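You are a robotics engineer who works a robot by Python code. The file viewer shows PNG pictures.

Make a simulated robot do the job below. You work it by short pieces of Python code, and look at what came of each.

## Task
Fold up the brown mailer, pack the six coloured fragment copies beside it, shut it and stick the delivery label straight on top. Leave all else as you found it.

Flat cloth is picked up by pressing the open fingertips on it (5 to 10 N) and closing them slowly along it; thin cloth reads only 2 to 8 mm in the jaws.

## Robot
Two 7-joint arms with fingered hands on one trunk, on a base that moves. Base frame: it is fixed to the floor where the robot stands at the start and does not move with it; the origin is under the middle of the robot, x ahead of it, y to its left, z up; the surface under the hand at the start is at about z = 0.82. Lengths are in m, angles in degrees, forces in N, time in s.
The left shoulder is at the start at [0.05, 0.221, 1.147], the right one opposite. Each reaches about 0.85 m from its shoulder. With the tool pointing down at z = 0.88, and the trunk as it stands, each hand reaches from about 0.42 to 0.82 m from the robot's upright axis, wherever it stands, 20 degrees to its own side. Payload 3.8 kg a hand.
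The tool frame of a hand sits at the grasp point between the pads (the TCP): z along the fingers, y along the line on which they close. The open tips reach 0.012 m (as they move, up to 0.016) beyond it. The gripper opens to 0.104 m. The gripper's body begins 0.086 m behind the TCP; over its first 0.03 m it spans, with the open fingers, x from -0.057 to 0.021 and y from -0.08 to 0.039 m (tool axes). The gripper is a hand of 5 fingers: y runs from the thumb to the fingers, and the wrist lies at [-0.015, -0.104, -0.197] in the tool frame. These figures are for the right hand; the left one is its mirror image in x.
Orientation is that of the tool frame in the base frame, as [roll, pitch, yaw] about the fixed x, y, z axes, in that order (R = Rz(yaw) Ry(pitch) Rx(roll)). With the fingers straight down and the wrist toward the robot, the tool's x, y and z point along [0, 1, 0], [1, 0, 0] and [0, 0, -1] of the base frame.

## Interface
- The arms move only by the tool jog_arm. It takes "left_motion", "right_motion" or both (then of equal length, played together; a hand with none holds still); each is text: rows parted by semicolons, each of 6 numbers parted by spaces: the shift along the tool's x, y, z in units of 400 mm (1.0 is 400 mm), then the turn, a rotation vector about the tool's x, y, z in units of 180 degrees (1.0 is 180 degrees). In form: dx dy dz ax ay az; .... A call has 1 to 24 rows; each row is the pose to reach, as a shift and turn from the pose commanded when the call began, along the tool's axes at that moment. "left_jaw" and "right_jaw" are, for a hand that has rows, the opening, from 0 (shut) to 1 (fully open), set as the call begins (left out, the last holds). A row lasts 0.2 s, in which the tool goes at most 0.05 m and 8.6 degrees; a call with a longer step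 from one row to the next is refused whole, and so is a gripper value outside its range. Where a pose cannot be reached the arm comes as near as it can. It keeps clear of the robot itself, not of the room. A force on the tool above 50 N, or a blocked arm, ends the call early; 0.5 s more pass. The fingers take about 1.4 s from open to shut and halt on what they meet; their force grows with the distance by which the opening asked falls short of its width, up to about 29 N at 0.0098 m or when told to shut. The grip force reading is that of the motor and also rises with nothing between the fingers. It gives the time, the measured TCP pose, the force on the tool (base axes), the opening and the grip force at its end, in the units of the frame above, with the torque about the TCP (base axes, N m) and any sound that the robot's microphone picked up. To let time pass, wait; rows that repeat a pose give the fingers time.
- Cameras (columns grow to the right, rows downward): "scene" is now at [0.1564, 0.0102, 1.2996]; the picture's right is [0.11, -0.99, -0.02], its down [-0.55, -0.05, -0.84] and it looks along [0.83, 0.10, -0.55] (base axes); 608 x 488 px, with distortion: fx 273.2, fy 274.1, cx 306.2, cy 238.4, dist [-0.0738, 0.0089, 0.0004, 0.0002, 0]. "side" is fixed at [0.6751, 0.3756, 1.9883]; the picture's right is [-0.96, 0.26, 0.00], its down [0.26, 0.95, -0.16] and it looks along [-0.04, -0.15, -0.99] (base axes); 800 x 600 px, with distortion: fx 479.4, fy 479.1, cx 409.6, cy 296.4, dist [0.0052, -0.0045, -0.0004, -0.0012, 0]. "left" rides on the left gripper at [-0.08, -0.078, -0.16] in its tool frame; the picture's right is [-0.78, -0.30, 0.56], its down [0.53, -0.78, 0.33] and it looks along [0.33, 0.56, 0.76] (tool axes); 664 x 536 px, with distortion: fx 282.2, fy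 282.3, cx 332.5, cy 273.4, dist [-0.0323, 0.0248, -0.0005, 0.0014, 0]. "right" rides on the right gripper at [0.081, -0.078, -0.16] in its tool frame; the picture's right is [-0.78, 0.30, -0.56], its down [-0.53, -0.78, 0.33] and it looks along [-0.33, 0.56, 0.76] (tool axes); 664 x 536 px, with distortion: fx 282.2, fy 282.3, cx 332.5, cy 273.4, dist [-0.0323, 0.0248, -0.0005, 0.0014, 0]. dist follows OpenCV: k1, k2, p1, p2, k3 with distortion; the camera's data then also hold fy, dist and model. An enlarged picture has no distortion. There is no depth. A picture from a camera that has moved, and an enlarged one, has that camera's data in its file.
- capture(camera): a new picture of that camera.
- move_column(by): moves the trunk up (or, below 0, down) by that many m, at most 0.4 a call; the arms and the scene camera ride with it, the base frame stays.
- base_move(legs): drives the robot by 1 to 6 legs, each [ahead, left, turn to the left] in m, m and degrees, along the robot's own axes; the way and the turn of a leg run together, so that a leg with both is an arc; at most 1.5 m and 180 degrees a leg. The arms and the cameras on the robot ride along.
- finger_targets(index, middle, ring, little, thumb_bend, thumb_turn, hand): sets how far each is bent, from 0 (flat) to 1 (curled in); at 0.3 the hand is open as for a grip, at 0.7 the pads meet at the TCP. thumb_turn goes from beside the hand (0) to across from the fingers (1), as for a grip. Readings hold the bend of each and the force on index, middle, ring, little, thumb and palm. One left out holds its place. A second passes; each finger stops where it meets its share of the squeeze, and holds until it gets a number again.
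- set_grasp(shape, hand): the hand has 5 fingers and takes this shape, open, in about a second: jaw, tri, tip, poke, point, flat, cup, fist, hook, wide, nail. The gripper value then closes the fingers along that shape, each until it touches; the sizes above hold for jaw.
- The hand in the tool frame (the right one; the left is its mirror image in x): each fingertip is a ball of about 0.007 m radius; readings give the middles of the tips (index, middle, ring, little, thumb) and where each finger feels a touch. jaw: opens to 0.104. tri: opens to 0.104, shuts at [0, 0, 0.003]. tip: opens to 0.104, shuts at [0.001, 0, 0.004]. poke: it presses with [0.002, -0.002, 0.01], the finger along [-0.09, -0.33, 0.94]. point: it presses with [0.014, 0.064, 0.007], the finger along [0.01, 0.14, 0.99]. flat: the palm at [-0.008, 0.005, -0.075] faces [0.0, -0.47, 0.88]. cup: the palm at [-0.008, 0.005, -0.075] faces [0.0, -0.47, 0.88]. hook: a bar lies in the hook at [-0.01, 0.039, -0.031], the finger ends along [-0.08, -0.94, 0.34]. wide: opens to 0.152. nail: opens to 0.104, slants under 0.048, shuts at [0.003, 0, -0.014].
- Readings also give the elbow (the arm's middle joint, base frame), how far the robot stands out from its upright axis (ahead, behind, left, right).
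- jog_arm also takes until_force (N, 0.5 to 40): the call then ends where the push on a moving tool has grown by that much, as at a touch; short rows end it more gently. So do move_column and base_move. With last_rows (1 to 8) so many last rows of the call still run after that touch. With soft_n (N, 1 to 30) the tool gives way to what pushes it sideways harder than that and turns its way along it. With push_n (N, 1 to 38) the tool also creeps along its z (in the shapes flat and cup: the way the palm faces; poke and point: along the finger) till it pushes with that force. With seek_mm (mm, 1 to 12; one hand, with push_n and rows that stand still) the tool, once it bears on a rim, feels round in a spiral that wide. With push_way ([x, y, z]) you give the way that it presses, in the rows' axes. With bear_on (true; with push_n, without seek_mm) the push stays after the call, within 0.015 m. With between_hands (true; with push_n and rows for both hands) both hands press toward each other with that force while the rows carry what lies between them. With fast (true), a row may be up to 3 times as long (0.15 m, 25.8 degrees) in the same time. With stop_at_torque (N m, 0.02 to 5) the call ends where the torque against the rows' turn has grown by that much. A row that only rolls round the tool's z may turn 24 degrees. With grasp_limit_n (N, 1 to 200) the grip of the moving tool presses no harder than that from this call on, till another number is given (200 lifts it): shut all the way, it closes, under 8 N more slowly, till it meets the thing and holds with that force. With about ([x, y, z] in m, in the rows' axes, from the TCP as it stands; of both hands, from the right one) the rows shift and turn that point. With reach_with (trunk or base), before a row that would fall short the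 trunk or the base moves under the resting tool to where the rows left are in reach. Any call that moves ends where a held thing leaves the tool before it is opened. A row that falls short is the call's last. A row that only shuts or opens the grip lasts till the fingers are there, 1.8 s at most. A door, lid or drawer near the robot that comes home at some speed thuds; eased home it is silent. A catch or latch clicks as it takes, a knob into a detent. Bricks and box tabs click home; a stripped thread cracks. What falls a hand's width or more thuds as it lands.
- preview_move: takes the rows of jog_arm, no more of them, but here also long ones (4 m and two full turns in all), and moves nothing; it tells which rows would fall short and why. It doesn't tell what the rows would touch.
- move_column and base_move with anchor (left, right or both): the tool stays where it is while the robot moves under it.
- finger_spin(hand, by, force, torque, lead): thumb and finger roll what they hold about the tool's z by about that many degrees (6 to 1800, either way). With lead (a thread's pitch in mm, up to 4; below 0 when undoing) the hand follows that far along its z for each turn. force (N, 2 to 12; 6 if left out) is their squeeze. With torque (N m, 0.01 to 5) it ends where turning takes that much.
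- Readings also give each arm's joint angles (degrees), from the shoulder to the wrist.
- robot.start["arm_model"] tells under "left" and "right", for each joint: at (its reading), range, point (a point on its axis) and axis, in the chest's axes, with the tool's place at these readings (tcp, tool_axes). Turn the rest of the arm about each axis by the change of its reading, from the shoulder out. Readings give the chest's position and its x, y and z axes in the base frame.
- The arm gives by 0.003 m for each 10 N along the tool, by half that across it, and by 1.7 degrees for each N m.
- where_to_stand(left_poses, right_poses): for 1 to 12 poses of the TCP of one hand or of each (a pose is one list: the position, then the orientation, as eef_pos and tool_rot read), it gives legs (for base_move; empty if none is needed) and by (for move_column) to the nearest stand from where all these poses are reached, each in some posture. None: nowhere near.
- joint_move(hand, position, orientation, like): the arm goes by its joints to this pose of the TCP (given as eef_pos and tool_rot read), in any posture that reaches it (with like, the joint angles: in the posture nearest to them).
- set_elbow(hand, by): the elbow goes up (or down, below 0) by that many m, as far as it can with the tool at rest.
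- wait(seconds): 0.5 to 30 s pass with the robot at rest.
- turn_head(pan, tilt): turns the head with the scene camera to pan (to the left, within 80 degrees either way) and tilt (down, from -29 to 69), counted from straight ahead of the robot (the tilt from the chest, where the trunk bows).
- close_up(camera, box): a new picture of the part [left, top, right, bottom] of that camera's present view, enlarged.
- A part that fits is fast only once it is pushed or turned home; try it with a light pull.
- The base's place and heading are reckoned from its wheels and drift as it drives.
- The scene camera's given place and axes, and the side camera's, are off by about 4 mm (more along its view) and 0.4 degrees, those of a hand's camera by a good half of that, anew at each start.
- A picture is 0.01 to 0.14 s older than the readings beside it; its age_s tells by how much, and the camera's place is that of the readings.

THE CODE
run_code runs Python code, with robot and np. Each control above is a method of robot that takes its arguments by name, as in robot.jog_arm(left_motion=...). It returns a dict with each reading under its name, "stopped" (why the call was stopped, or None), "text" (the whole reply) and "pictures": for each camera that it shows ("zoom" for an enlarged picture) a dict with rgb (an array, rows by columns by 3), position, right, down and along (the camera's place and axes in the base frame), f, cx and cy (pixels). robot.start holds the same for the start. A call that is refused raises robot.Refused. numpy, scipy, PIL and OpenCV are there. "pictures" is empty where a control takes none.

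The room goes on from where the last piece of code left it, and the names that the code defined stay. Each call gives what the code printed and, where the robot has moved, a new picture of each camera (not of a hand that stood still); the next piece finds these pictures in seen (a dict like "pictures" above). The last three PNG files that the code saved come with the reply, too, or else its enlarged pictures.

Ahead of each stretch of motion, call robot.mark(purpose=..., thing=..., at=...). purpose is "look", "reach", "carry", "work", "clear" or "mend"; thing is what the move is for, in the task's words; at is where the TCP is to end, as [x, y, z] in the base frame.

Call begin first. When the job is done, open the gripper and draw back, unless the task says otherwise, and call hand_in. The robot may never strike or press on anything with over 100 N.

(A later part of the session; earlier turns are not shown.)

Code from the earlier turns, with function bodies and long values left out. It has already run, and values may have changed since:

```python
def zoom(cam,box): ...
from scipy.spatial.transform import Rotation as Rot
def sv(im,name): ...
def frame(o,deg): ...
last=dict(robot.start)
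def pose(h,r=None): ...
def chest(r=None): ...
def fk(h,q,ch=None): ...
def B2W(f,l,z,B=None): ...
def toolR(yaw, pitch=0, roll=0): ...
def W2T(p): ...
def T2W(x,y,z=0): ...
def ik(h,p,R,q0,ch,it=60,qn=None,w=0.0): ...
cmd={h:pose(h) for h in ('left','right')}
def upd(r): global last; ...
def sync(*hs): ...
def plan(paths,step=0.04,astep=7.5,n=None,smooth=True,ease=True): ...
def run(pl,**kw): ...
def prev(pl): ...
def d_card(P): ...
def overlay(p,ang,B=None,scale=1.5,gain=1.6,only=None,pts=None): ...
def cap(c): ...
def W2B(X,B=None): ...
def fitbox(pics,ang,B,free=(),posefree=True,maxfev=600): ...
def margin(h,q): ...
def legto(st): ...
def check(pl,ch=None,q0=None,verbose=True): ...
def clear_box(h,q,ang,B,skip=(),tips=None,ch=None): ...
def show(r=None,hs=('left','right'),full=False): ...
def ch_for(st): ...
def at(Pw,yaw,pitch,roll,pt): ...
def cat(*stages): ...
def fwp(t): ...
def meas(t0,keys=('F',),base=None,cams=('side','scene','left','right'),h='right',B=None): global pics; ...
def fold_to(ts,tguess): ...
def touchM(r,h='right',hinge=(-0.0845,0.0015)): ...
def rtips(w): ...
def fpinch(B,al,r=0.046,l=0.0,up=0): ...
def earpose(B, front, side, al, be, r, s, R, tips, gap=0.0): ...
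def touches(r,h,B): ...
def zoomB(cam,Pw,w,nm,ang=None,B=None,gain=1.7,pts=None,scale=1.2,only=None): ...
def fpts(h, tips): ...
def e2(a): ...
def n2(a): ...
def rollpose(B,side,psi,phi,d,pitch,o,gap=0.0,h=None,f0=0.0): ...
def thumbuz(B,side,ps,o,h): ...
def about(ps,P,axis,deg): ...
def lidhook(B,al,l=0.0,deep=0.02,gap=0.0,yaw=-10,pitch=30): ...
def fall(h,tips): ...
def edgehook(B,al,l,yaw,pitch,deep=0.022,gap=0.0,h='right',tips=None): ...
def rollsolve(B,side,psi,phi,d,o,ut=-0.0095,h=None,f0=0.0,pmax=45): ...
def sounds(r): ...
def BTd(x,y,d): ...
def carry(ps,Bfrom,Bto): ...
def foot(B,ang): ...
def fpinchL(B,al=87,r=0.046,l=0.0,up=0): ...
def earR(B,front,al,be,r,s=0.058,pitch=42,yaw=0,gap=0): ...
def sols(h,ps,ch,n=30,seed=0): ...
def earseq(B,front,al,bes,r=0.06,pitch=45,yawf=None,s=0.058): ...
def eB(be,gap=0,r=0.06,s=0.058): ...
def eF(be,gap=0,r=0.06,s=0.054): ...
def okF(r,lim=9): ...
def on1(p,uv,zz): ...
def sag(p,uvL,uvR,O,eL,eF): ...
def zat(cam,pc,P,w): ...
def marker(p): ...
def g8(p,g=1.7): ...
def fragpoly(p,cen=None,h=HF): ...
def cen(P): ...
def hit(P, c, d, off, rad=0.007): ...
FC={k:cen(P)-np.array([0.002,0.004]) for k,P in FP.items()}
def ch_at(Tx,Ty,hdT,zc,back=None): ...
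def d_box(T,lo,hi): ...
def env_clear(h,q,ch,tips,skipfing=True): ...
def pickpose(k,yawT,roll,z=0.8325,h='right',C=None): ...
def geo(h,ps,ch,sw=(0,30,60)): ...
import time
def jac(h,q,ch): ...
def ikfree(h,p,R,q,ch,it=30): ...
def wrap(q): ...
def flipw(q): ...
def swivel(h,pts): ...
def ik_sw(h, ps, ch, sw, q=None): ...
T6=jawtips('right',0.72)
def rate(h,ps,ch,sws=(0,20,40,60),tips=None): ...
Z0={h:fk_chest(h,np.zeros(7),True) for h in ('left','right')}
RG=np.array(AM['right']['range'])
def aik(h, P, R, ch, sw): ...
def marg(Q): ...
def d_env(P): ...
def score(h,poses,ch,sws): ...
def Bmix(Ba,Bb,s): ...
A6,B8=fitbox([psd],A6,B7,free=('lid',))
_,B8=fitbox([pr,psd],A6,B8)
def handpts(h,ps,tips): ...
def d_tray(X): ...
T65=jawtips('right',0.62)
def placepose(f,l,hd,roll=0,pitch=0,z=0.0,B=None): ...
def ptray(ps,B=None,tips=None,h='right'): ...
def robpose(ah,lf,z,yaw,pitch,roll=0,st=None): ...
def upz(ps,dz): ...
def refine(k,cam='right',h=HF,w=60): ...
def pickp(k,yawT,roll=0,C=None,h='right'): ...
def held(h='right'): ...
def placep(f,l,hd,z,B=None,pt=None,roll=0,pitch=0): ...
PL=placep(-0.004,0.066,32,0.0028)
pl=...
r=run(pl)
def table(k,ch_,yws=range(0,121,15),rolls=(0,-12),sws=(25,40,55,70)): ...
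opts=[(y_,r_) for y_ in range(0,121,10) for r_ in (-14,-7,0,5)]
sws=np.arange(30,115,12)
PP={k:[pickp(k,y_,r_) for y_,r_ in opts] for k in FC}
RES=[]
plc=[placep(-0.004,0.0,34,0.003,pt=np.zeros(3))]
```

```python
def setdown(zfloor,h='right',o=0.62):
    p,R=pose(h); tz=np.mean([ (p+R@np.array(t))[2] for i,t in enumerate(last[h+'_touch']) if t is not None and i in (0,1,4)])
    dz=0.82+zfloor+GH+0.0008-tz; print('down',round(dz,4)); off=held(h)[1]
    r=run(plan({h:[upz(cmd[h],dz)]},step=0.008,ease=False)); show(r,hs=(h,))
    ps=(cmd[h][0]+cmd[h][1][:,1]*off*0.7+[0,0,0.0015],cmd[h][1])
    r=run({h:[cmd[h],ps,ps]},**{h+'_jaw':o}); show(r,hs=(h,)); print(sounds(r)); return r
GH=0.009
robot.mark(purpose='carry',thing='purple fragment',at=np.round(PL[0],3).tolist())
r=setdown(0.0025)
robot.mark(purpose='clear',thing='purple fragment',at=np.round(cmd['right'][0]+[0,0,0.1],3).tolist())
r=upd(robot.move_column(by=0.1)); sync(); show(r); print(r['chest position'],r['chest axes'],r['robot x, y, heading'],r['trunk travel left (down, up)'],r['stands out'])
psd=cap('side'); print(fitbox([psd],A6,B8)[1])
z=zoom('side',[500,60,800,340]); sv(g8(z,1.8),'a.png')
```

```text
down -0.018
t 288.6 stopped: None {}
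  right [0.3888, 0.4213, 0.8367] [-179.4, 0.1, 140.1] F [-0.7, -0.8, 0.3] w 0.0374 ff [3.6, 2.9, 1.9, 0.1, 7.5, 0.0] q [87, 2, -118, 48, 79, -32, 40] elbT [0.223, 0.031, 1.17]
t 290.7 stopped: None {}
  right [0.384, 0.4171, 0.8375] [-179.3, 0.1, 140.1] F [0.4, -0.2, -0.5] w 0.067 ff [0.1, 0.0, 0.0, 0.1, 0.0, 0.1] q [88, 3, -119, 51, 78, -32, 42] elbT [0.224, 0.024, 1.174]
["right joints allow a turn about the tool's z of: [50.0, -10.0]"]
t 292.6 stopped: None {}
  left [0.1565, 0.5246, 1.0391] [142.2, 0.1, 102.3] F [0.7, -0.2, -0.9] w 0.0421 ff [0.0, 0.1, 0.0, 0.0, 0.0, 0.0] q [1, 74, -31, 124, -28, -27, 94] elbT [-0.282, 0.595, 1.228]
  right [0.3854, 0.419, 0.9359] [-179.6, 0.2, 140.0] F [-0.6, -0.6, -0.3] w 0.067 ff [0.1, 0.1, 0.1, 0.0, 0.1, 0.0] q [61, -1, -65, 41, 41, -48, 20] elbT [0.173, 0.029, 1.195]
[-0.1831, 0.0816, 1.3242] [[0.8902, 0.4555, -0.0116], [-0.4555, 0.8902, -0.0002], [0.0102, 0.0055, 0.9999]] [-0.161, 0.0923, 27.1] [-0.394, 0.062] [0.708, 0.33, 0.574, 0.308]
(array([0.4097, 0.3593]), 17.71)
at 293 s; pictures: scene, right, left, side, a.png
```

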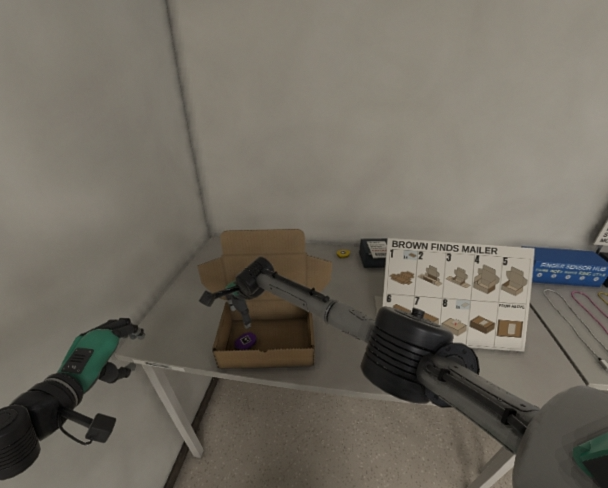

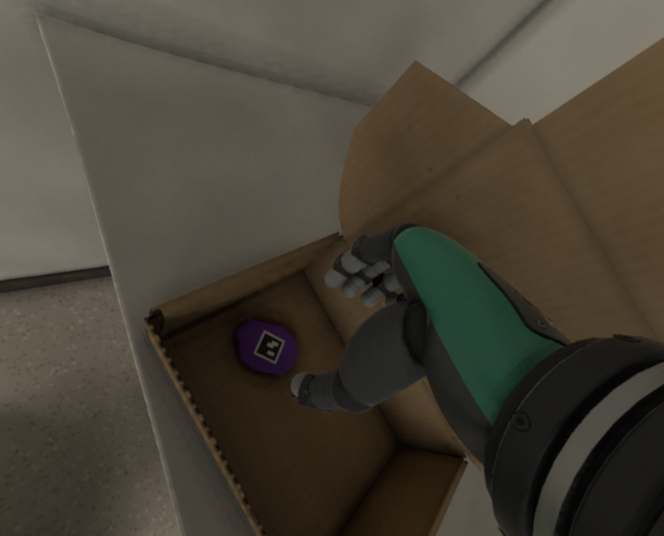

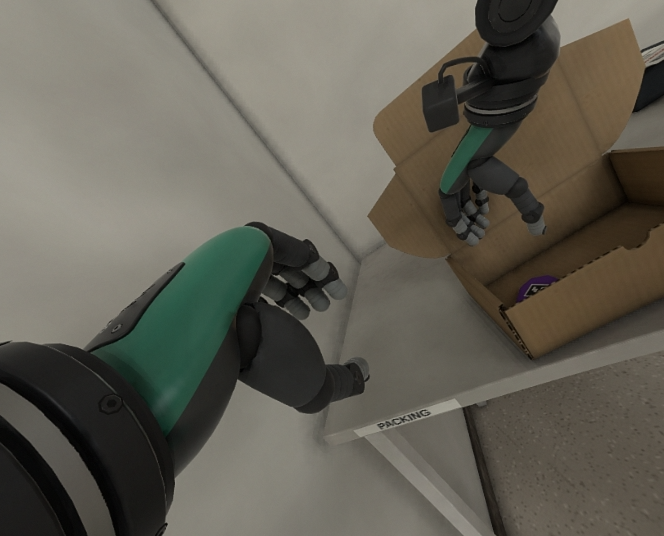

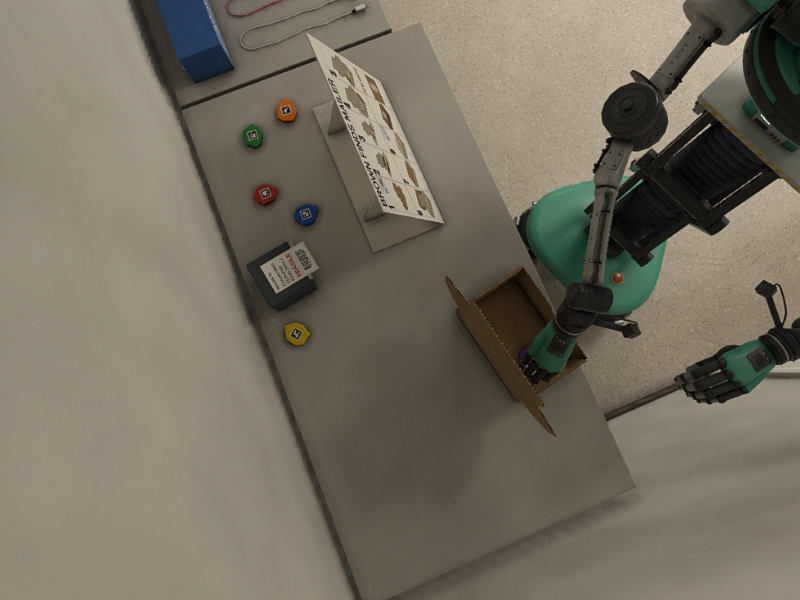

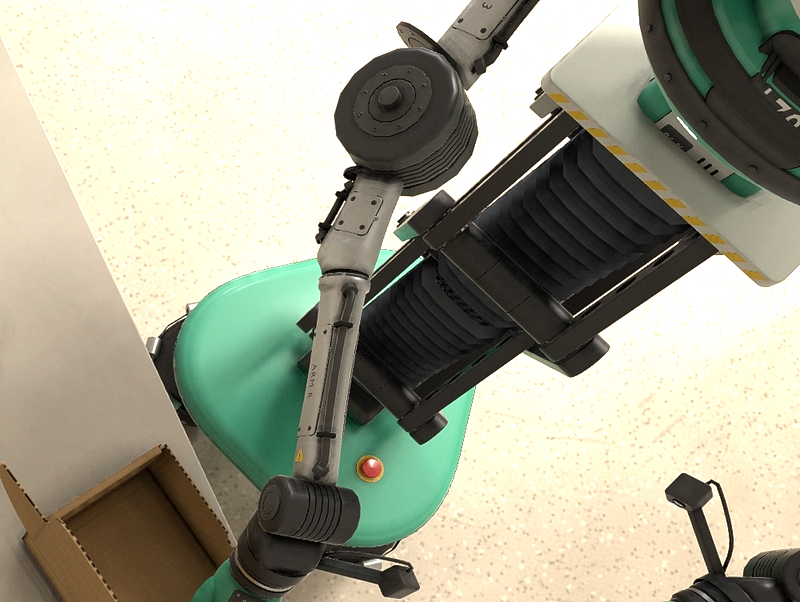

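```python
x,y,hd=last['robot x, y, heading']; O_,eF_,eL_=frame((x,y),hd)
print('platform',sag(z,(765,287),(541,83),O_,eL_,eF_)); print('knee',sag(z,(575,372),(416,213),O_,eL_,eF_)); print('knee2',sag(z,(420,442),(298,320),O_,eL_,eF_))
for zz in (0.7,0.75,0.8,0.85):
    c_=on1(z,(575,372),zz)-O_; d_=on1(z,(416,213),zz)-O_; print(zz,[np.round([v@eF_,v@eL_],3).tolist() for v in (c_,d_)])
stP=(T2W(0.134,-0.195)[:2],60+7.2); leg=legto(stP); print(leg)
def drive_states(legs,n=10):
    x,y,hd=last['robot x, y, heading']; out=[]
    for leg in legs:
        for s in np.linspace(0,1,n+1)[1:]:
            dth=np.radians(leg[2]*s)+1e-9; V=np.array([[np.sin(dth),-(1-np.cos(dth))],[1-np.cos(dth),np.sin(dth)]])/dth
            d=Rot.from_euler('z',hd,degrees=True).as_matrix()[:2,:2]@(V@np.array(leg[:2])*s); out.append(((x+d[0],y+d[1]),hd+leg[2]*s))
        (x,y),hd=out[-1]
    return out
def drive_report(legs,ang=None,B=None,kn=0.125):
    for st in drive_states(legs):
        ch_=ch_for(st); O,eF,eL=frame(*st); k=0.329-max(W2T(O+a*eF+b*eL)[0] for a in (kn,-kn) for b in (0.125,-0.125)); o={}
        for h in ('left','right'):
            q=np.array(last[h+'_joint angles']); e=env_clear(h,q,ch_,None); kk=min(e,key=lambda k:e[k][0]); o[h]=(kk,)+e[kk]+(clear_box(h,q,ang or A6,B or B8,ch=ch_)[0],)
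        print(np.round(W2T(O)[:2],3),round(st[1]-7.2),'scissor %.3f'%k,o)
drive_report([leg])
```

```text
platform [0.    1.08  0.062 0.139]
knee [0.    0.835 0.082 0.129]
knee2 [0.    0.44  0.073 0.132]
0.7 [[-0.007, 0.16], [-0.015, -0.129]]
0.75 [[0.027, 0.149], [0.019, -0.129]]
0.8 [[0.061, 0.137], [0.054, -0.129]]
0.85 [[0.095, 0.126], [0.088, -0.129]]
[0.019736845938170787, -0.4249586723701998, 40.1]
[-0.13   0.073] 24 scissor 0.295 {'left': ('wall', 0.14, 'elbow', (0.189, 'f0', 'F')), 'right': ('table', 0.163, 'thenar', (0.024, 'f2', 'lid'))}
[-0.11   0.036] 28 scissor 0.270 {'left': ('wall', 0.189, 'elbow', (0.19, 'f0', 'F')), 'right': ('table', 0.163, 'thenar', (0.026, 'f2', 'lid'))}
[-0.087 -0.   ] 32 scissor 0.244 {'left': ('wall', 0.239, 'elbow', (0.191, 'f0', 'F')), 'right': ('table', 0.163, 'thenar', (0.027, 'f0', 'iL'))}
[-0.062 -0.034] 36 scissor 0.216 {'left': ('wall', 0.262, 'f3', (0.193, 'f0', 'F')), 'right': ('table', 0.163, 'thenar', (0.026, 'f0', 'iL'))}
[-0.034 -0.067] 40 scissor 0.187 {'left': ('wall', 0.278, 'f3', (0.195, 'f0', 'F')), 'right': ('table', 0.163, 'thenar', (0.025, 'f0', 'iL'))}
[-0.004 -0.097] 44 scissor 0.157 {'left': ('wall', 0.295, 'f3', (0.197, 'f0', 'F')), 'right': ('table', 0.163, 'thenar', (0.024, 'f0', 'iL'))}
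[ 0.028 -0.125] 48 scissor 0.125 {'left': ('table', 0.309, 'thenar', (0.2, 'f0', 'F')), 'right': ('table', 0.163, 'thenar', (0.023, 'f0', 'iL'))}
[ 0.061 -0.151] 52 scissor 0.092 {'left': ('table', 0.309, 'thenar', (0.204, 'f0', 'F')), 'right': ('table', 0.163, 'thenar', (0.023, 'f0', 'iL'))}
[ 0.097 -0.174] 56 scissor 0.059 {'left': ('table', 0.307, 'thenar', (0.207, 'f0', 'F')), 'right': ('table', 0.163, 'thenar', (0.022, 'f0', 'iL'))}
[ 0.134 -0.195] 60 scissor 0.024 {'left': ('table', 0.305, 'thenar', (0.21, 'f0', 'F')), 'right': ('table', 0.163, 'thenar', (0.022, 'f0', 'iL'))}
at 293 s; pictures: none, as the robot has not moved
```

```python
def Tp(x,y,z,yawT,pitch=0,roll=0): return np.r_[T2W(x,y)[:2],z],toolR(yawT+7.2,pitch,roll)
def simpath(h,poses,q,ch,tips=None,B=None,ang=None,verbose=True,every=False):
    worst={}; log=[]
    for i,(p,R) in enumerate(poses):
        qn,ep,er,pts=ik(h,p,R,q,ch); dq=np.abs(qn-q).max(); q=qn
        e=env_clear(h,q,ch,T6 if tips is None else tips); c=clear_box(h,q,ang or A6,B or B8,skip=('base',),tips=T6 if tips is None else tips,ch=ch)[0]
        e['box']=(c[0],c[1]+'/'+c[2]); e['lim']=(round(float(margin(h,q))),int(np.argmin(np.minimum(q-RG[:,0],RG[:,1]-q)))+1); e['ik']=(-round(ep,3),''); e['dq']=(-round(float(dq)),'')
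        for k,v in e.items():
            if k not in worst or v[0]<worst[k][0]: worst[k]=v+(i,)
        log.append(int(round(swivel(h,pts))))
        if every: print(i,np.round(W2T(p),2),np.round(q).astype(int),log[-1],{k:v for k,v in e.items() if k in('card','box','lim')})
    if verbose: print(' ',len(poses),'rows',{k:v for k,v in worst.items() if k in('lim','dq') or (k=='ik' and v[0]<0) or (k!='ik' and v[0]<0.07)},'q',np.round(q).astype(int).tolist(),'sw',log[::max(1,len(log)//8)],log[-1])
    return q
def mk(start,w,h='right',**kw):
    sv_=dict(cmd); cmd[h]=start
    try: return plan({h:w},**kw)[h]
    finally: cmd.update(sv_)
chP=ch_for(stP)
W1=Tp(0.43,0.18,1.03,50,8); W2=Tp(0.57,0.085,1.095,58,12); W3=Tp(0.73,0.01,1.10,62,10)
PK=dict(orange=(90,0),green=(50,0),red=(62,-4),blue=(92,0))
VIA=dict(orange=[Tp(0.80,-0.22,1.08,75,5),Tp(0.775,-0.42,1.0,88,0)],green=[Tp(0.83,-0.22,1.06,58,5),Tp(0.855,-0.39,0.97,52,0)],red=[Tp(0.85,-0.17,1.02,62,3)],blue=[Tp(0.795,-0.14,1.02,80,3)])
x,y,hd=last['robot x, y, heading']
W1now=carry(W1,stP,((x,y),hd)); print(W2T(W1now[0]))
q=simpath('right',mk(cmd['right'],[upz(cmd['right'],0.02),W1now]),np.array(last['right_joint angles']),chest())
for k,(l_,z_) in zip(('orange','green','red','blue'),((0,0),(-0.066,0),(0,0.011),(-0.066,0.011))):
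    Pk=pickp(k,*PK[k]); print(k)
    q=simpath('right',mk(W1,[W2,W3]+VIA[k]+[upz(Pk,0.06),Pk]),q,chP)
    Pl=placep(-0.004,l_,33,0.003+z_,pt=np.zeros(3))
    q=simpath('right',mk(Pk,[upz(Pk,0.06)]+VIA[k][::-1]+[W3,W2,W1,upz(Pl,0.11),Pl]),q,chP)
    q=simpath('right',mk(Pl,[upz(Pl,0.11),W1]),q,chP,verbose=False)
```

```text
[0.31980089 0.20793577 1.03      ]
  8 rows {'box': (0.021, 'f3/lid', 0), 'lim': (23, 6, 7), 'dq': (-14, '', 2)} q [48, 34, -66, 116, 13, -92, 75] sw [124, 122, 122, 121, 121, 121, 120, 120] 120
orange
  27 rows {'card': (0.014, 'thumb', 7), 'strut': (0.069, 'f0', 24), 'table': (0.061, 'thenar', 26), 'box': (0.035, 'f2/dR', 2), 'lim': (0, 3, 25), 'dq': (-26, '', 25)} q [130, 126, -147, 49, 127, -68, -114] sw [119, 107, 90, 80, 68, 66, 63, 57, 47] 79
  33 rows {'card': (0.015, 'thumb', 17), 'strut': (0.069, 'f0', 0), 'table': (0.059, 'thenar', 32), 'box': (0.019, 'f3/Bk', 32), 'lim': (5, 3, 0), 'dq': (-16, '', 15)} q [60, 4, -94, 48, 29, -56, 87] sw [78, 80, 84, 83, 85, 89, 96, 98, 98] 98
green
  26 rows {'card': (0.014, 'thumb', 7), 'table': (0.061, 'thenar', 25), 'box': (0.035, 'f2/dR', 2), 'lim': (0, 3, 24), 'dq': (-21, '', 24)} q [146, 126, -147, 45, 113, -48, -75] sw [96, 91, 87, 85, 82, 78, 76, 72, 87] 96
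  31 rows {'card': (0.015, 'thumb', 16), 'table': (0.059, 'thenar', 30), 'box': (0.015, 'thumb/iR', 29), 'lim': (4, 3, 0), 'dq': (-12, '', 16)} q [69, 17, -111, 72, 33, -59, 103] sw [93, 89, 90, 90, 89, 87, 85, 83, 83, 82, 81] 81
red
  22 rows {'card': (0.012, 'thumb', 7), 'back': (0.065, 'f3', 19), 'box': (0.035, 'f2/dR', 2), 'lim': (0, 3, 19), 'ik': (-0.035, '', 21), 'dq': (-33, '', 19)} q [96, 91, -147, 69, 164, -17, -80] sw [82, 82, 84, 86, 87, 88, 86, 83, 78, 68, 46] 45
  29 rows {'card': (0.012, 'thumb', 13), 'back': (0.065, 'f3', 1), 'box': (0.02, 'f3/Bk', 27), 'lim': (0, 3, 0), 'ik': (-0.024, '', 0), 'dq': (-23, '', 2)} q [64, 5, -100, 51, 34, -57, 89] sw [46, 68, 78, 84, 86, 87, 89, 91, 92, 92] 92
blue
  20 rows {'card': (0.013, 'thumb', 7), 'disp': (-0.008, 'f2', 18), 'table': (0.061, 'thenar', 19), 'box': (0.035, 'f2/dR', 2), 'lim': (0, 5, 18), 'dq': (-44, '', 18)} q [36, 78, -82, 58, 163, -39, -102] sw [90, 88, 87, 87, 86, 85, 82, 76, 62, 51] 52
  25 rows {'card': (0.018, 'thumb', 11), 'disp': (-0.008, 'f2', 0), 'box': (0.015, 'thumb/iR', 23), 'lim': (3, 5, 0), 'dq': (-23, '', 8)} q [36, 15, -59, 74, 3, -69, 72] sw [53, 60, 67, 77, 95, 119, 131, 134, 134] 134
at 293 s; pictures: none, as the robot has not moved
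```

```python
def postures(h,ps,ch,sws):
    n=len(sws); Q,E,Ww,d=aik(h,np.repeat(ps[0][None],n,0),np.repeat(ps[1][None],n,0),ch,np.array(sws,float)); cl=score(h,[ps],ch,sws)[1]
    for i,s in enumerate(sws): print('    sw',s,'d %.3f'%d[i],'cl %.3f'%cl[i],[np.round(Q[i,b]).astype(int).tolist() for b in range(4) if b%2==1 and marg(np.r_[Q[i,b,:4],0,0,0])>-5])
for k,os_,sw_ in (('orange',((90,0),(70,5)),(70,90,110,130)),('green',((50,0),(30,5)),(50,70,90,110)),('red',((62,-4),(30,0),(0,0)),(35,50,65)),('blue',((92,0),(70,5)),(35,50,65))):
    for o in os_:
        print(k,o); postures('right',pickp(k,*o),chP,sw_)
print('place'); postures('right',placep(-0.004,0,33,0.003,pt=np.zeros(3)),chP,(55,70,90,110))
print('W2'); postures('right',W2,chP,(55,70,90,110))
```

```text
orange (90, 0)
    sw 70 d 0.589 cl 0.061 [[-53, 57, 28, 49, -44, 66, 64]]
    sw 90 d 0.589 cl 0.056 [[-45, 50, 39, 49, -64, 72, 68], [135, 130, -141, 49, -64, 72, 68]]
    sw 110 d 0.589 cl 0.049 [[-36, 44, 51, 49, -83, 79, 71], [144, 136, -129, 49, -83, 79, 71]]
    sw 130 d 0.589 cl 0.039 [[-27, 39, 63, 49, -101, 87, 70], [153, 141, -117, 49, -101, 87, 70]]
orange (70, 5)
    sw 70 d 0.578 cl 0.056 [[-58, 54, 32, 55, -42, 56, 81], [122, 126, -148, 55, -42, 56, 81]]
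    sw 90 d 0.578 cl 0.056 [[-49, 46, 43, 55, -63, 63, 88], [131, 134, -137, 55, -63, 63, 88]]
    sw 110 d 0.578 cl 0.056 [[-39, 40, 54, 55, -82, 72, 90], [141, 140, -126, 55, -82, 72, 90]]
    sw 130 d 0.578 cl 0.046 [[-29, 35, 65, 55, -100, 80, 90], [151, 145, -115, 55, -100, 80, 90]]
green (50, 0)
    sw 50 d 0.596 cl 0.041 [[-45, 71, 1, 44, -10, 38, 86]]
    sw 70 d 0.596 cl 0.035 [[-42, 63, 16, 44, -37, 41, 97]]
    sw 90 d 0.596 cl 0.025 [[-36, 56, 29, 44, -61, 46, 103], [144, 124, -151, 44, -61, 46, 103]]
    sw 110 d 0.596 cl 0.013 [[-29, 49, 42, 44, -81, 53, 106], [151, 131, -138, 44, -81, 53, 106]]
green (30, 5)
    sw 50 d 0.580 cl 0.037 [[-57, 70, 12, 54, -11, 25, 105]]
    sw 70 d 0.580 cl 0.031 [[-51, 61, 23, 54, -44, 29, 122]]
    sw 90 d 0.580 cl 0.022 [[-42, 52, 34, 54, -70, 36, 131], [138, 128, -146, 54, -70, 36, 131]]
    sw 110 d 0.580 cl 0.013 [[-33, 45, 45, 54, -90, 44, 134], [147, 135, -135, 54, -90, 44, 134]]
red (62, -4)
    sw 35 d 0.583 cl 0.062 [[46, 81, -106, 52, 15, 27, 75]]
    sw 50 d 0.583 cl 0.050 [[6, 79, -53, 52, -11, 27, 89]]
    sw 65 d 0.583 cl 0.035 [[-12, 74, -22, 52, -35, 29, 101]]
red (30, 0)
    sw 35 d 0.552 cl 0.053 [[73, 84, -133, 66, 54, 3, 66]]
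    sw 50 d 0.552 cl 0.042 [[-10, 83, -38, 66, -79, 6, -174], [170, 97, 142, 66, -79, 6, -174]]
    sw 65 d 0.552 cl 0.029 [[-28, 75, -8, 66, -94, 14, -171]]
red (0, 0)
    sw 35 d 0.533 cl 0.050 []
    sw 50 d 0.533 cl 0.038 [[25, 84, -74, 73, -143, 27, -82]]
    sw 65 d 0.533 cl 0.024 [[-19, 77, -19, 73, -143, 32, -95]]
blue (92, 0)
    sw 35 d 0.571 cl 0.064 [[73, 75, -133, 58, 8, 39, 66]]
    sw 50 d 0.571 cl 0.055 [[41, 78, -89, 58, -14, 39, 77]]
    sw 65 d 0.571 cl 0.040 [[10, 75, -46, 58, -34, 42, 86]]
blue (70, 5)
    sw 35 d 0.552 cl 0.055 [[80, 78, -140, 66, 18, 26, 77]]
    sw 50 d 0.552 cl 0.045 [[32, 82, -80, 66, -11, 26, 94]]
    sw 65 d 0.552 cl 0.033 [[-7, 77, -30, 66, -38, 29, 110], [173, 103, 150, 66, -38, 29, 110]]
place
    sw 55 d 0.591 cl 0.203 [[77, -3, -134, 48, -120, 45, -78]]
    sw 70 d 0.591 cl 0.183 [[72, 1, -120, 48, -131, 50, -83]]
    sw 90 d 0.591 cl 0.164 [[64, 4, -102, 48, -145, 55, -90]]
    sw 110 d 0.591 cl 0.156 [[55, 4, -83, 48, -159, 58, -98]]
W2
    sw 55 d 0.308 cl 0.181 [[-34, 126, 17, 132, -146, 45, -78]]
    sw 70 d 0.308 cl 0.181 [[134, 67, -148, 132, -144, 52, -92], [-46, 113, 32, 132, -144, 52, -92]]
    sw 90 d 0.308 cl 0.166 [[76, 77, -86, 132, -145, 62, -109]]
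    sw 110 d 0.308 cl 0.084 [[24, 66, -30, 132, -149, 71, -125]]
at 293 s; pictures: none, as the robot has not moved
```

```python
def qat(h,ps,ch,sw,br=1):
    Q=aik(h,ps[0][None],ps[1][None],ch,np.array([float(sw)]))[0][0]; return Q[br]
def jpath(h,qa,qb,ch,n=14,B=None,ang=None,tips=None):
    worst={}; Ps=[]
    for s in np.linspace(0,1,n):
        q=qa+s*(qb-qa); t,R,pts,_=fk(h,q,ch); Ps.append(t)
        e=env_clear(h,q,ch,T6 if tips is None else tips); c=clear_box(h,q,ang or A6,B or B8,skip=('base',),tips=T6 if tips is None else tips,ch=ch)[0]; e['box']=(c[0],c[1]+'/'+c[2]); e['tilt']=(-round(float(np.degrees(np.arccos(-R[2,2])))),'')
        for k,v in e.items():
            if k not in worst or v[0]<worst[k][0]: worst[k]=v+(round(s,2),)
    Ps=np.array(Ps); u=(Ps[-1]-Ps[0])/np.linalg.norm(Ps[-1]-Ps[0]); D=Ps-Ps[0]; dev=np.linalg.norm(D-np.outer(D@u,u),axis=1).max()
    print('   joint path',np.round(qa).astype(int).tolist(),'->',np.round(qb).astype(int).tolist(),'dev %.2f sink %.3f'%(dev,min(Ps[0,2],Ps[-1,2])-Ps[:,2].min()),{k:v for k,v in worst.items() if v[0]<0.09})
W1=Tp(0.43,0.19,1.03,48,5); W2=Tp(0.56,0.10,1.11,52,8); W3=Tp(0.74,0.03,1.08,60,5)
SW=dict(orange=95,green=62,red=48,blue=50)
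for k,(l_,z_) in zip(('orange','green','red','blue'),((0,0),(-0.066,0),(0,0.011),(-0.066,0.011))):
    Pk=pickp(k,*PK[k]); print(k); q=qat('right',Pk,chP,SW[k])
    Pl=placep(-0.004,l_,33,0.003+z_,pt=np.zeros(3))
    q=simpath('right',mk(Pk,[upz(Pk,0.06)]+VIA[k][::-1]+[W3,W2,W1,upz(Pl,0.11),Pl]),q,chP)
    for k2 in ('green','red','blue'):
        if k2==k: 
            q0=qat('right',Pl,chP,75); simpath('right',mk(Pl,[upz(Pl,0.11),W1,W2,W3]+VIA[k]+[upz(Pk,0.06),Pk]),q0,chP)
    for hz in (0.08,0.16):
        jpath('right',qat('right',W3,chP,75,0),qat('right',upz(Pk,hz),chP,SW[k]+5),chP)
    jpath('right',qat('right',Tp(0.46,0.17,1.13,48,0),chP,80,0),qat('right',upz(Pk,0.16),chP,SW[k]+5),chP)
```

```text
orange
  34 rows {'card': (0.025, 'thumb', 18), 'strut': (0.069, 'f0', 0), 'box': (-0.009, 'f1/lid', 33), 'lim': (0, 1, 4), 'ik': (-0.202, '', 33), 'dq': (-71, '', 16)} q [-66, 147, 35, 104, 51, -32, 112] sw [94, 97, 101, 94, 29, 25, 53, 57, 49] 48
   joint path [148, 80, -162, 106, 71, -36, 34] -> [-55, 44, 59, 65, -73, 79, 81] dev 0.09 sink 0.013 {'card': (-0.012, 'fore', np.float64(0.85)), 'strut': (0.071, 'f0', np.float64(1.0)), 'disp': (0.048, 'thumb', np.float64(0.85)), 'tilt': (-58, '', np.float64(0.54))}
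   joint path [148, 80, -162, 106, 71, -36, 34] -> [-65, 44, 70, 75, -70, 83, 88] dev 0.14 sink 0.029 {'card': (-0.007, 'cam', np.float64(0.69)), 'strut': (0.082, 'thumb', np.float64(0.92)), 'disp': (0.085, 'thumb', np.float64(0.85)), 'box': (0.077, 'thumb/tuck', np.float64(0.46)), 'tilt': (-62, '', np.float64(0.54))}
   joint path [103, 42, -102, 116, 59, -80, 90] -> [-65, 44, 70, 75, -70, 83, 88] dev 0.23 sink 0.025 {'card': (-0.027, 'fore', np.float64(0.69)), 'strut': (0.086, 'thumb', np.float64(0.92)), 'disp': (0.079, 'thumb', np.float64(0.77)), 'box': (0.04, 'f2/tuck', np.float64(0.0)), 'tilt': (-72, '', np.float64(0.46))}
green
  32 rows {'card': (0.028, 'thumb', 17), 'table': (0.022, 'thenar', 31), 'box': (-0.015, 'palm2/dR', 27), 'lim': (0, 1, 3), 'ik': (-0.075, '', 25), 'dq': (-35, '', 11)} q [10, -8, 5, 74, -164, 41, 172] sw [59, 93, 97, 131, 167, -179, -173, -170] -169
  32 rows {'card': (0.028, 'thumb', 13), 'table': (0.061, 'thenar', 31), 'box': (0.015, 'thumb/iR', 0), 'lim': (0, 7, 18), 'ik': (-0.052, '', 23), 'dq': (-69, '', 18)} q [-15, 83, -60, 45, -144, -40, -112] sw [75, 76, 78, 83, 85, 68, 6, 1] 16
   joint path [148, 80, -162, 106, 71, -36, 34] -> [-74, 63, 45, 62, -40, 39, 108] dev 0.14 sink 0.033 {'card': (-0.003, 'cam', np.float64(0.62)), 'strut': (0.086, 'j6', np.float64(0.85)), 'disp': (-0.004, 'f1', np.float64(0.77)), 'back': (0.084, 'f3', np.float64(1.0)), 'tilt': (-34, '', np.float64(0.54))}
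   joint path [148, 80, -162, 106, 71, -36, 34] -> [-94, 59, 67, 72, -43, 42, 117] dev 0.13 sink 0.071 {'card': (-0.015, 'cam', np.float64(0.62)), 'strut': (0.062, 'thumb', np.float64(0.69)), 'disp': (0.022, 'f2', np.float64(0.77)), 'back': (0.084, 'f3', np.float64(1.0)), 'tilt': (-40, '', np.float64(0.54))}
   joint path [103, 42, -102, 116, 59, -80, 90] -> [-94, 59, 67, 72, -43, 42, 117] dev 0.23 sink 0.069 {'card': (-0.03, 'fore', np.float64(0.54)), 'strut': (0.06, 'j6', np.float64(0.77)), 'disp': (0.013, 'f2', np.float64(0.69)), 'back': (0.084, 'f3', np.float64(1.0)), 'box': (-0.009, 'f1/tuck', np.float64(0.23)), 'tilt': (-55, '', np.float64(0.46))}
red
  29 rows {'card': (0.027, 'thumb', 13), 'back': (0.065, 'f3', 0), 'box': (-0.009, 'f2/dR', 26), 'lim': (0, 2, 13), 'ik': (-0.195, '', 28), 'dq': (-18, '', 13)} q [-66, 147, 36, 104, 52, -32, 111] sw [46, 42, 42, 35, 24, 31, 44, 60, 56, 50] 49
  29 rows {'card': (0.027, 'thumb', 14), 'back': (0.065, 'f3', 26), 'box': (0.02, 'f3/Bk', 0), 'lim': (0, 7, 18), 'ik': (-0.052, '', 22), 'dq': (-52, '', 23)} q [-66, 99, -3, 65, -134, -22, -127] sw [75, 75, 75, 77, 82, 83, 81, 62, 4, 20] 23
   joint path [148, 80, -162, 106, 71, -36, 34] -> [-97, 84, 55, 68, -25, 26, 105] dev 0.09 sink 0.000 {'card': (0.019, 'cam', np.float64(0.54)), 'disp': (0.007, 'thumb', np.float64(0.69)), 'back': (0.065, 'f3', np.float64(1.0)), 'tilt': (-23, '', np.float64(0.46))}
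   joint path [148, 80, -162, 106, 71, -36, 34] -> [-138, 75, 99, 78, -30, 29, 115] dev 0.11 sink 0.045 {'card': (0.002, 'cam', np.float64(0.54)), 'strut': (0.085, 'thumb', np.float64(0.54)), 'disp': (0.025, 'thumb', np.float64(0.69)), 'back': (0.065, 'f3', np.float64(1.0)), 'tilt': (-29, '', np.float64(0.46))}
   joint path [103, 42, -102, 116, 59, -80, 90] -> [-138, 75, 99, 78, -30, 29, 115] dev 0.17 sink 0.063 {'card': (-0.035, 'fore', np.float64(0.46)), 'strut': (0.063, 'thumb', np.float64(0.54)), 'disp': (0.007, 'f2', np.float64(0.54)), 'back': (0.044, 'f3', np.float64(0.85)), 'box': (-0.01, 'palm1/tuck', np.float64(0.23)), 'tilt': (-46, '', np.float64(0.38))}
blue
  26 rows {'card': (0.028, 'thumb', 12), 'disp': (-0.008, 'f2', 0), 'box': (-0.009, 'f3/dR', 25), 'lim': (0, 7, 9), 'ik': (-0.157, '', 25), 'dq': (-61, '', 18)} q [-66, 147, 31, 111, 40, -39, 124] sw [51, 61, 71, 31, 24, 27, 62, 56, 48] 46
  26 rows {'card': (0.029, 'thumb', 13), 'disp': (-0.007, 'f2', 23), 'box': (0.015, 'thumb/iR', 0), 'lim': (0, 7, 16), 'ik': (-0.115, '', 18), 'dq': (-69, '', 17)} q [-66, 101, 6, 71, -164, -29, -122] sw [75, 76, 77, 80, 84, 84, 73, 1, 31] 33
   joint path [148, 80, -162, 106, 71, -36, 34] -> [163, 89, 157, 73, -25, 39, 89] dev 1.11 sink 0.125 {'card': (-0.002, 'fore', np.float64(0.85)), 'strut': (0.021, 'thenar', np.float64(0.92)), 'disp': (0.004, 'f2', np.float64(1.0)), 'table': (0.003, 'palm2', np.float64(0.85)), 'tilt': (-168, '', np.float64(0.46))}
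   joint path [148, 80, -162, 106, 71, -36, 34] -> [-160, 78, 124, 82, -26, 42, 96] dev 0.08 sink 0.000 {'card': (0.01, 'cam', np.float64(0.62)), 'disp': (0.063, 'thumb', np.float64(0.69)), 'tilt': (-32, '', np.float64(0.46))}
   joint path [103, 42, -102, 116, 59, -80, 90] -> [-160, 78, 124, 82, -26, 42, 96] dev 0.15 sink 0.026 {'card': (-0.024, 'j6', np.float64(0.46)), 'strut': (0.089, 'thumb', np.float64(0.46)), 'disp': (0.044, 'f2', np.float64(0.46)), 'back': (0.069, 'f3', np.float64(0.69)), 'box': (-0.007, 'f0/tuck', np.float64(0.23)), 'tilt': (-47, '', np.float64(0.31))}
at 293 s; pictures: none, as the robot has not moved
```

```python
SWS=np.arange(10,151,10)
def corridor(h,poses,ch,B=None,mm=8,cc=0.025,show_=True):
    n=len(poses); P=np.repeat(np.array([p for p,R in poses]),len(SWS),0); R=np.repeat(np.array([R for p,R in poses]),len(SWS),0); sw=np.tile(SWS.astype(float),n)
    Q,E,Ww,d=aik(h,P,R,ch,sw); S=ch[0]+ch[1]@Z0[h][2][1]
    f=lambda X:np.minimum(d_env(X),d_tray(W2B(X,B or B8)))
    cl=np.minimum.reduce([f(E+t*(Ww-E))-(0.055 if t==0 else 0.05 if t==1 else 0.03) for t in np.linspace(0,1,8)]+[f(S+0.6*(E-S))-0.05])
    M=np.minimum(Q-RG[:,0],RG[:,1]-Q); sh=np.maximum(M[:,0,:4].min(1),M[:,2,:4].min(1)); wp=M[:,1,4:].min(1); wn=M[:,0,4:].min(1)
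    for i in range(n):
        s=''
        for j in range(len(SWS)):
            k=i*len(SWS)+j; s+='x' if cl[k]<cc else 's' if sh[k]<mm else ('B' if min(wp[k],wn[k])>=mm else '+' if wp[k]>=mm else '-' if wn[k]>=mm else 'w')
        k=i*len(SWS)+6; P_,Rr,nm=handpts(h,poses[i],T65); hc=(f(P_)-Rr)
        print('  ',np.round(W2T(poses[i][0]),2),s,'d %.2f'%d[k],'hand %.3f %s'%(hc.min(),nm[hc.argmin()]),np.round(Q[k,0]).astype(int).tolist())
def ch_at(Tx,Ty,hdT,zc):
    back=np.interp(zc,[1.1525,1.2226,1.3242,1.385],[0.012,-0.009,-0.025,-0.028]); pit=np.interp(zc,[1.1525,1.2226,1.3242,1.385],[8.1,4.0,0.7,0.0])
    Rz=Rot.from_euler('z',hdT+7.2,degrees=True).as_matrix(); p=np.r_[T2W(Tx,Ty)[:2],zc]+Rz@np.array([back,0,0])
    return p,Rz@Rot.from_euler('y',pit,degrees=True).as_matrix()
def Txof(hdT,gap=0.022): a_=np.radians(abs(hdT)); return 0.329-gap-(0.105*np.cos(a_)+0.135*np.sin(a_))
Pl=placep(-0.004,0,33,0.003,pt=np.zeros(3))
for st in ((Txof(45),-0.07,45,1.324),(Txof(35),-0.07,35,1.324)):
    ch_=ch_at(*st); print(st,'shoulder',W2T(ch_[0]+ch_[1]@Z0['right'][2][1]).round(3))
    for k in ('red','blue','yellow'): table(k,ch_,yws=range(15,106,15),rolls=(0,-14))
    Pk=pickp('red',55,-8)
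    corridor('right',[Pl,upz(Pl,0.11),Tp(0.45,0.19,1.03,55,0),Tp(0.56,0.10,1.10,70,0),Tp(0.68,0.06,1.08,68,0),Tp(0.79,-0.03,1.02,62,0),Tp(0.85,-0.17,0.97,58,0),upz(Pk,0.08),Pk],ch_)
```

```text
(np.float64(0.13729437251522858), -0.07, 45, 1.324) shoulder [ 0.304 -0.216  1.324]
red    r  0 15: -12 29 18  5 | 30:  4 30 20  9 | 45: 19 19 19 14 | 60: -4 -4 -4 -4 | 75: -28 -28 -28 -28 | 90: -52 -52 -52 -52 | 105: -73 -73 -73 -73
red    r-14 15: -23 25 16  2 | 30: -20 26 14  0 | 45: -9 26 14  2 | 60: 10 27 18  8 | 75: 14 14 14 10 | 90: -11 -11 -11 -11 | 105: -36 -36 -36 -36
blue   r  0 15: -49 -12 -12 -24 | 30: -47 -7 -7 -18 | 45: -40  6  4 -5 | 60: -28 22 15  1 | 75: -12 33 22 10 | 90:  5 30 30 19 | 105:  7  7  7  7
blue   r-14 15: -45 -11 -17 -29 | 30: -48 -13 -17 -30 | 45: -49 -11 -15 -28 | 60: -46 -3 -9 -19 | 75: -37 11  4 -4 | 90: -23 26 14 -1 | 105: -6 32 22 11
yellow r  0 15: -39 -39 -39 -39 | 30: -41 -41 -41 -41 | 45: -50 -50 -50 -50 | 60: -66 -66 -66 -66 | 75: -86 -86 -86 -86 | 90: -110 -110 -110 -110 | 105: -134 -134 -134 -134
yellow r-14 15: -51 -51 -51 -51 | 30: -39 -39 -39 -39 | 45: -35 -35 -35 -35 | 60: -39 -39 -39 -39 | 75: -51 -51 -51 -51 | 90: -68 -68 -68 -68 | 105: -91 -91 -91 -91
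   [0.45 0.3  0.83] sssssBBBB------ d 0.53 hand 0.020 f3 [76, 3, -125, 75, 37, -55, 109]
   [0.45 0.3  0.94] ssssBBBBBB----- d 0.48 hand 0.020 f3 [90, 10, -120, 91, 46, -63, 104]
   [0.45 0.19 1.03] ssssBBBBBBBB--- d 0.34 hand 0.035 f3 [104, 34, -121, 125, 45, -63, 97]
   [0.56 0.1  1.1 ] ssssBBBBBBBBB-- d 0.32 hand 0.030 f0 [134, 65, -142, 130, 68, -41, 48]
   [0.68 0.06 1.08] sss--BB-------- d 0.39 hand 0.030 thumb [137, 71, -150, 113, 86, -34, 17]
   [ 0.79 -0.03  1.02] sB++BB------BBB d 0.47 hand 0.089 cam [123, 78, -145, 93, 103, -30, -12]
   [ 0.85 -0.17  0.97] BB+++BBBBBBBBBB d 0.53 hand 0.056 f0 [66, 87, -92, 75, 125, -34, -47]
   [ 0.88 -0.27  0.91] ssss+BBBBBBBxxx d 0.56 hand 0.065 cam [0, 82, -28, 61, 129, -31, -64]
   [ 0.88 -0.27  0.83] ss+++Bxxxxxxxxx d 0.60 hand 0.067 f3 [22, 69, -52, 43, 140, -31, -81]
(np.float64(0.14355621644226463), -0.07, 35, 1.324) shoulder [ 0.282 -0.243  1.324]
red    r  0 15: -9 22 12  1 | 30:  1 21 14  6 | 45:  6  6  6  6 | 60: -17 -17 -17 -17 | 75: -41 -41 -41 -41 | 90: -65 -65 -65 -65 | 105: -87 -87 -87 -87
red    r-14 15: -17 20 11 -2 | 30: -15 20  9 -3 | 45: -8 19  9 -2 | 60:  5 19 12  4 | 75: -0 -0 -0 -0 | 90: -23 -23 -23 -23 | 105: -49 -49 -49 -49
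blue   r  0 15: -35 -6 -15 -26 | 30: -33 -1 -9 -19 | 45: -28  9  2 -6 | 60: -20 18 11 -2 | 75: -9 25 16  6 | 90:  5 13 13 11 | 105: -10 -10 -10 -10
blue   r-14 15: -34 -11 -20 -31 | 30: -35 -11 -20 -31 | 45: -35 -9 -18 -29 | 60: -32 -3 -11 -20 | 75: -26  9  2 -5 | 90: -17 20  9 -4 | 105: -5 23 16  7
yellow r  0 15: -67 -67 -67 -67 | 30: -69 -69 -69 -69 | 45: -77 -77 -77 -77 | 60: -93 -93 -93 -93 | 75: -113 -113 -113 -113 | 90: -136 -136 -136 -136 | 105: -161 -161 -161 -161
yellow r-14 15: -80 -80 -80 -80 | 30: -68 -68 -68 -68 | 45: -64 -64 -64 -64 | 60: -67 -67 -67 -67 | 75: -78 -78 -78 -78 | 90: -95 -95 -95 -95 | 105: -117 -117 -117 -117
   [0.45 0.3  0.83] sssssBBBBB----- d 0.55 hand 0.020 f3 [75, -9, -127, 65, 41, -50, 102]
   [0.45 0.3  0.94] ssssBBBBBBB---- d 0.51 hand 0.020 f3 [88, -2, -119, 83, 49, -59, 99]
   [0.45 0.19 1.03] sssBBBBBBBBB--- d 0.37 hand 0.035 f3 [102, 23, -117, 118, 47, -60, 92]
   [0.56 0.1  1.1 ] sssssBBBBBBBB-- d 0.35 hand 0.030 f0 [118, 52, -125, 123, 71, -41, 44]
   [0.68 0.06 1.08] ssss----------- d 0.43 hand 0.030 thumb [115, 58, -128, 105, 90, -35, 14]
   [ 0.79 -0.03  1.02] sss+ss-----BBBB d 0.50 hand 0.089 cam [102, 63, -123, 85, 107, -31, -14]
   [ 0.85 -0.17  0.97] sssssBBBBBBBBBB d 0.55 hand 0.056 f0 [84, 71, -109, 68, 127, -35, -47]
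   [ 0.88 -0.27  0.91] ssss+BBBBBBBxxx d 0.58 hand 0.065 cam [60, 71, -88, 55, 130, -32, -64]
   [ 0.88 -0.27  0.83] ss+++xxxxxxxxxx d 0.61 hand 0.067 f3 [49, 56, -81, 33, 143, -34, -82]
at 293 s; pictures: none, as the robot has not moved
```

```python
def _K(a): return np.array([[0,-a[2],a[1]],[a[2],0,-a[0]],[-a[1],a[0],0]])
KK={h:[(_K(a),_K(a)@_K(a)) for a in Z0[h][3]] for h in Z0}; I3=np.eye(3)
def ffk(h,q,ch):
    c,C=ch; R=C; t=c; P0=Z0[h][2]; A0=Z0[h][3]; pts=np.empty((7,3)); axs=np.empty((7,3)); qr=np.radians(q); s=np.sin(qr); cc=1-np.cos(qr)
    for i in range(7):
        pts[i]=R@P0[i]+t; axs[i]=R@A0[i]; R=R@(I3+s[i]*KK[h][i][0]+cc[i]*KK[h][i][1]); t=pts[i]-R@P0[i]
    return R@Z0[h][0]+t,R@Z0[h][1],pts,axs
def track(h,poses,q,ch):
    q=np.array(q,float); out=[]
    for p,R in poses:
        for k in range(8):
            t,Rt,pts,axs=ffk(h,q,ch); D=R@Rt.T; e=np.r_[p-t,0.15*np.array([D[2,1]-D[1,2],D[0,2]-D[2,0],D[1,0]-D[0,1]])]
            if e@e<1e-7: break
            v=t-pts; J=np.vstack([axs[:,1]*v[:,2]-axs[:,2]*v[:,1],axs[:,2]*v[:,0]-axs[:,0]*v[:,2],axs[:,0]*v[:,1]-axs[:,1]*v[:,0],0.3*axs.T])
            dq=J.T@np.linalg.solve(J@J.T+1e-4*np.eye(6),e); q=q+np.degrees(dq)*min(1,0.2/np.abs(dq).max())
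        out.append((q,pts[1],pts[3],pts[5],np.linalg.norm(e),t,Rt))
    return out
def d_env(P):
    T=W2T(P); return np.minimum.reduce([d_card(P),d_box(T,(0.56,-0.105,0.82),(0.68,-0.095,0.93)),d_box(T,(0.56,-0.365,0.82),(0.68,-0.355,0.93)),d_box(T,(0.852,-0.107,0.82),(0.975,0.015,0.897)),d_box(T,(0.815,-0.093,0.894),(0.86,0.0,0.897)),1.01-T[:,0],0.755-T[:,1]])
def judge(h,tr,B=None):
    Q=np.array([x[0] for x in tr]); S,E,Ww=[np.array([x[i] for x in tr]) for i in (1,2,3)]; f=lambda X:np.minimum(d_env(X),d_tray(W2B(X,B or B8))); sx=1 if h=='right' else -1
    cam=np.array([x[5]+x[6]@np.array([0.088*sx,-0.089,-0.175]) for x in tr])
    cl=np.minimum.reduce([f(E+t*(Ww-E))-(0.06 if t==0 else 0.05 if t==1 else 0.03) for t in np.linspace(0,1,8)]+[f(S+0.6*(E-S))-0.045,f(cam)-0.027])
    M=np.minimum(Q-RG[:,0],RG[:,1]-Q); return dict(cl=round(float(cl.min()),3),lim=int(M.min()),j=int(M.min(0).argmin())+1,dq=int(np.abs(np.diff(Q,axis=0)).max()),err=round(max(x[4] for x in tr),3),d=round(float(np.linalg.norm(Ww-S,axis=1).max()),3))
def swing(k,yw,rl,Pl):
    Pk=pickp(k,yw,rl); Tk=W2T(Pk[0]); y0=45; g=lambda s:y0+(yw-y0)*s
    w=[upz(Pl,0.11),Tp(0.445,0.19,1.03,g(0.1)+5,0),Tp(0.555,0.105,1.10,g(0.2)+8,0),Tp(0.69,0.06,1.09,g(0.35)+4,0),Tp(0.5*(0.78+Tk[0]),-0.06,1.04,g(0.6),0,rl*0.4)]
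    if Tk[1]<-0.33: w+=[Tp(0.5*(0.82+Tk[0]),-0.27,1.0,g(0.85),0,rl*0.7)]
    return w+[upz(Pk,0.085),Pk]
t0=time.time(); OUT={}
Pl=placep(-0.004,0,33,0.003,pt=np.zeros(3))
for st in ((Txof(60),-0.2,60,1.324),(Txof(60),-0.12,60,1.324)):
    ch_=ch_at(*st); print(st)
    for k in ('red','blue','green','orange'):
        res=[]
        for yw in (-30,-10,10,30,50,70,90):
            for rl in (0,-12):
                path=mk(Pl,swing(k,yw,rl,Pl),step=0.05,astep=10)
                for sw0 in (80,100,120):
                    tr=track('right',path,qat('right',Pl,ch_,sw0,0),ch_); j=judge('right',tr)
                    res.append((round(min(j['cl'],j['lim']*0.002,0.63-j['d'],0.06-0.001*j['dq']),3),yw,rl,sw0,int(swivel('right',[0,tr[-1][1],0,tr[-1][2],0,tr[-1][3]])),j,np.round(tr[-1][0]).astype(int).tolist()))
        print(k)
        for r_ in sorted(res,key=lambda x:-x[0])[:3]: print('   ',r_)
print(time.time()-t0)
```

```text
(np.float64(0.13758657048910075), -0.2, 60, 1.324)
red
    (0.044, -30, 0, 100, 54, {'cl': 0.051, 'lim': 22, 'j': 6, 'dq': 15, 'err': np.float64(0.0), 'd': 0.583}, [51, 79, -97, 71, 48, -49, 116])
    (0.044, -30, -12, 100, 58, {'cl': 0.057, 'lim': 22, 'j': 6, 'dq': 15, 'err': np.float64(0.0), 'd': 0.583}, [51, 71, -94, 61, 54, -59, 101])
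    (0.044, -10, 0, 100, 49, {'cl': 0.05, 'lim': 22, 'j': 4, 'dq': 15, 'err': np.float64(0.0), 'd': 0.583}, [52, 83, -102, 75, 40, -34, 108])
blue
    (0.026, -30, -12, 80, 54, {'cl': 0.026, 'lim': 23, 'j': 4, 'dq': 14, 'err': np.float64(0.0), 'd': 0.583}, [75, 65, -122, 75, 59, -67, 118])
    (0.02, -30, -12, 100, 68, {'cl': 0.02, 'lim': 22, 'j': 6, 'dq': 14, 'err': np.float64(0.0), 'd': 0.583}, [53, 67, -92, 75, 49, -73, 113])
    (0.013, -30, 0, 80, 54, {'cl': 0.013, 'lim': 21, 'j': 3, 'dq': 14, 'err': np.float64(0.0), 'd': 0.583}, [76, 72, -125, 85, 47, -60, 133])
green
    (0.044, -30, -12, 100, 36, {'cl': 0.053, 'lim': 22, 'j': 6, 'dq': 14, 'err': np.float64(0.0), 'd': 0.583}, [52, 89, -111, 72, 54, -42, 107])
    (0.041, -30, 0, 100, 32, {'cl': 0.041, 'lim': 22, 'j': 6, 'dq': 14, 'err': np.float64(0.0), 'd': 0.583}, [56, 93, -118, 77, 42, -31, 125])
    (0.041, -10, -12, 100, 33, {'cl': 0.041, 'lim': 22, 'j': 4, 'dq': 15, 'err': np.float64(0.0), 'd': 0.583}, [56, 93, -119, 77, 36, -30, 106])
orange
    (0.014, 70, 0, 80, 87, {'cl': 0.033, 'lim': 7, 'j': 2, 'dq': 15, 'err': np.float64(0.0), 'd': 0.583}, [125, 137, -136, 64, 117, -56, -92])
    (0.012, 70, -12, 120, 69, {'cl': 0.021, 'lim': 6, 'j': 3, 'dq': 22, 'err': np.float64(0.0), 'd': 0.583}, [110, 136, -141, 77, 135, -34, -104])
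    (0.012, 90, -12, 80, 88, {'cl': 0.025, 'lim': 6, 'j': 2, 'dq': 15, 'err': np.float64(0.0), 'd': 0.583}, [125, 139, -135, 65, 117, -59, -116])
(np.float64(0.13758657048910075), -0.12, 60, 1.324)
red
    (0.014, -30, 0, 100, 43, {'cl': 0.054, 'lim': 7, 'j': 4, 'dq': 12, 'err': np.float64(0.0), 'd': 0.535}, [53, 86, -107, 73, 48, -39, 117])
    (0.014, -30, 0, 120, 46, {'cl': 0.051, 'lim': 7, 'j': 4, 'dq': 12, 'err': np.float64(0.0), 'd': 0.535}, [21, 86, -72, 73, 47, -41, 115])
    (0.014, -30, -12, 80, 37, {'cl': 0.063, 'lim': 7, 'j': 4, 'dq': 12, 'err': np.float64(0.0), 'd': 0.554}, [77, 77, -136, 65, 63, -46, 105])
blue
    (0.014, -30, -12, 80, 49, {'cl': 0.026, 'lim': 7, 'j': 4, 'dq': 11, 'err': np.float64(0.0), 'd': 0.514}, [79, 75, -131, 83, 54, -62, 120])
    (0.014, -30, -12, 100, 58, {'cl': 0.022, 'lim': 7, 'j': 4, 'dq': 11, 'err': np.float64(0.0), 'd': 0.514}, [52, 78, -98, 83, 48, -66, 116])
    (0.014, -30, -12, 120, 68, {'cl': 0.017, 'lim': 7, 'j': 4, 'dq': 11, 'err': np.float64(0.0), 'd': 0.514}, [22, 77, -61, 83, 42, -71, 111])
green
    (0.014, -30, 0, 100, 22, {'cl': 0.039, 'lim': 7, 'j': 4, 'dq': 13, 'err': np.float64(0.0), 'd': 0.543}, [67, 96, -138, 70, 40, -19, 126])
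    (0.014, -30, 0, 120, 16, {'cl': 0.042, 'lim': 7, 'j': 4, 'dq': 11, 'err': np.float64(0.0), 'd': 0.543}, [31, 94, -106, 70, 38, -17, 134])
    (0.014, -30, -12, 100, 24, {'cl': 0.053, 'lim': 7, 'j': 4, 'dq': 11, 'err': np.float64(0.0), 'd': 0.55}, [55, 91, -124, 67, 57, -30, 105])
orange
    (0.012, 70, 0, 80, 93, {'cl': 0.033, 'lim': 6, 'j': 2, 'dq': 13, 'err': np.float64(0.0), 'd': 0.599}, [132, 135, -131, 43, 115, -69, -105])
    (0.012, 90, -12, 100, 76, {'cl': 0.025, 'lim': 6, 'j': 3, 'dq': 18, 'err': np.float64(0.0), 'd': 0.597}, [125, 132, -141, 44, 133, -66, -132])
    (0.01, 70, -12, 120, 74, {'cl': 0.021, 'lim': 5, 'j': 2, 'dq': 23, 'err': np.float64(0.0), 'd': 0.566}, [116, 138, -137, 60, 135, -48, -114])
11.607231855392456
at 293 s; pictures: none, as the robot has not moved
```

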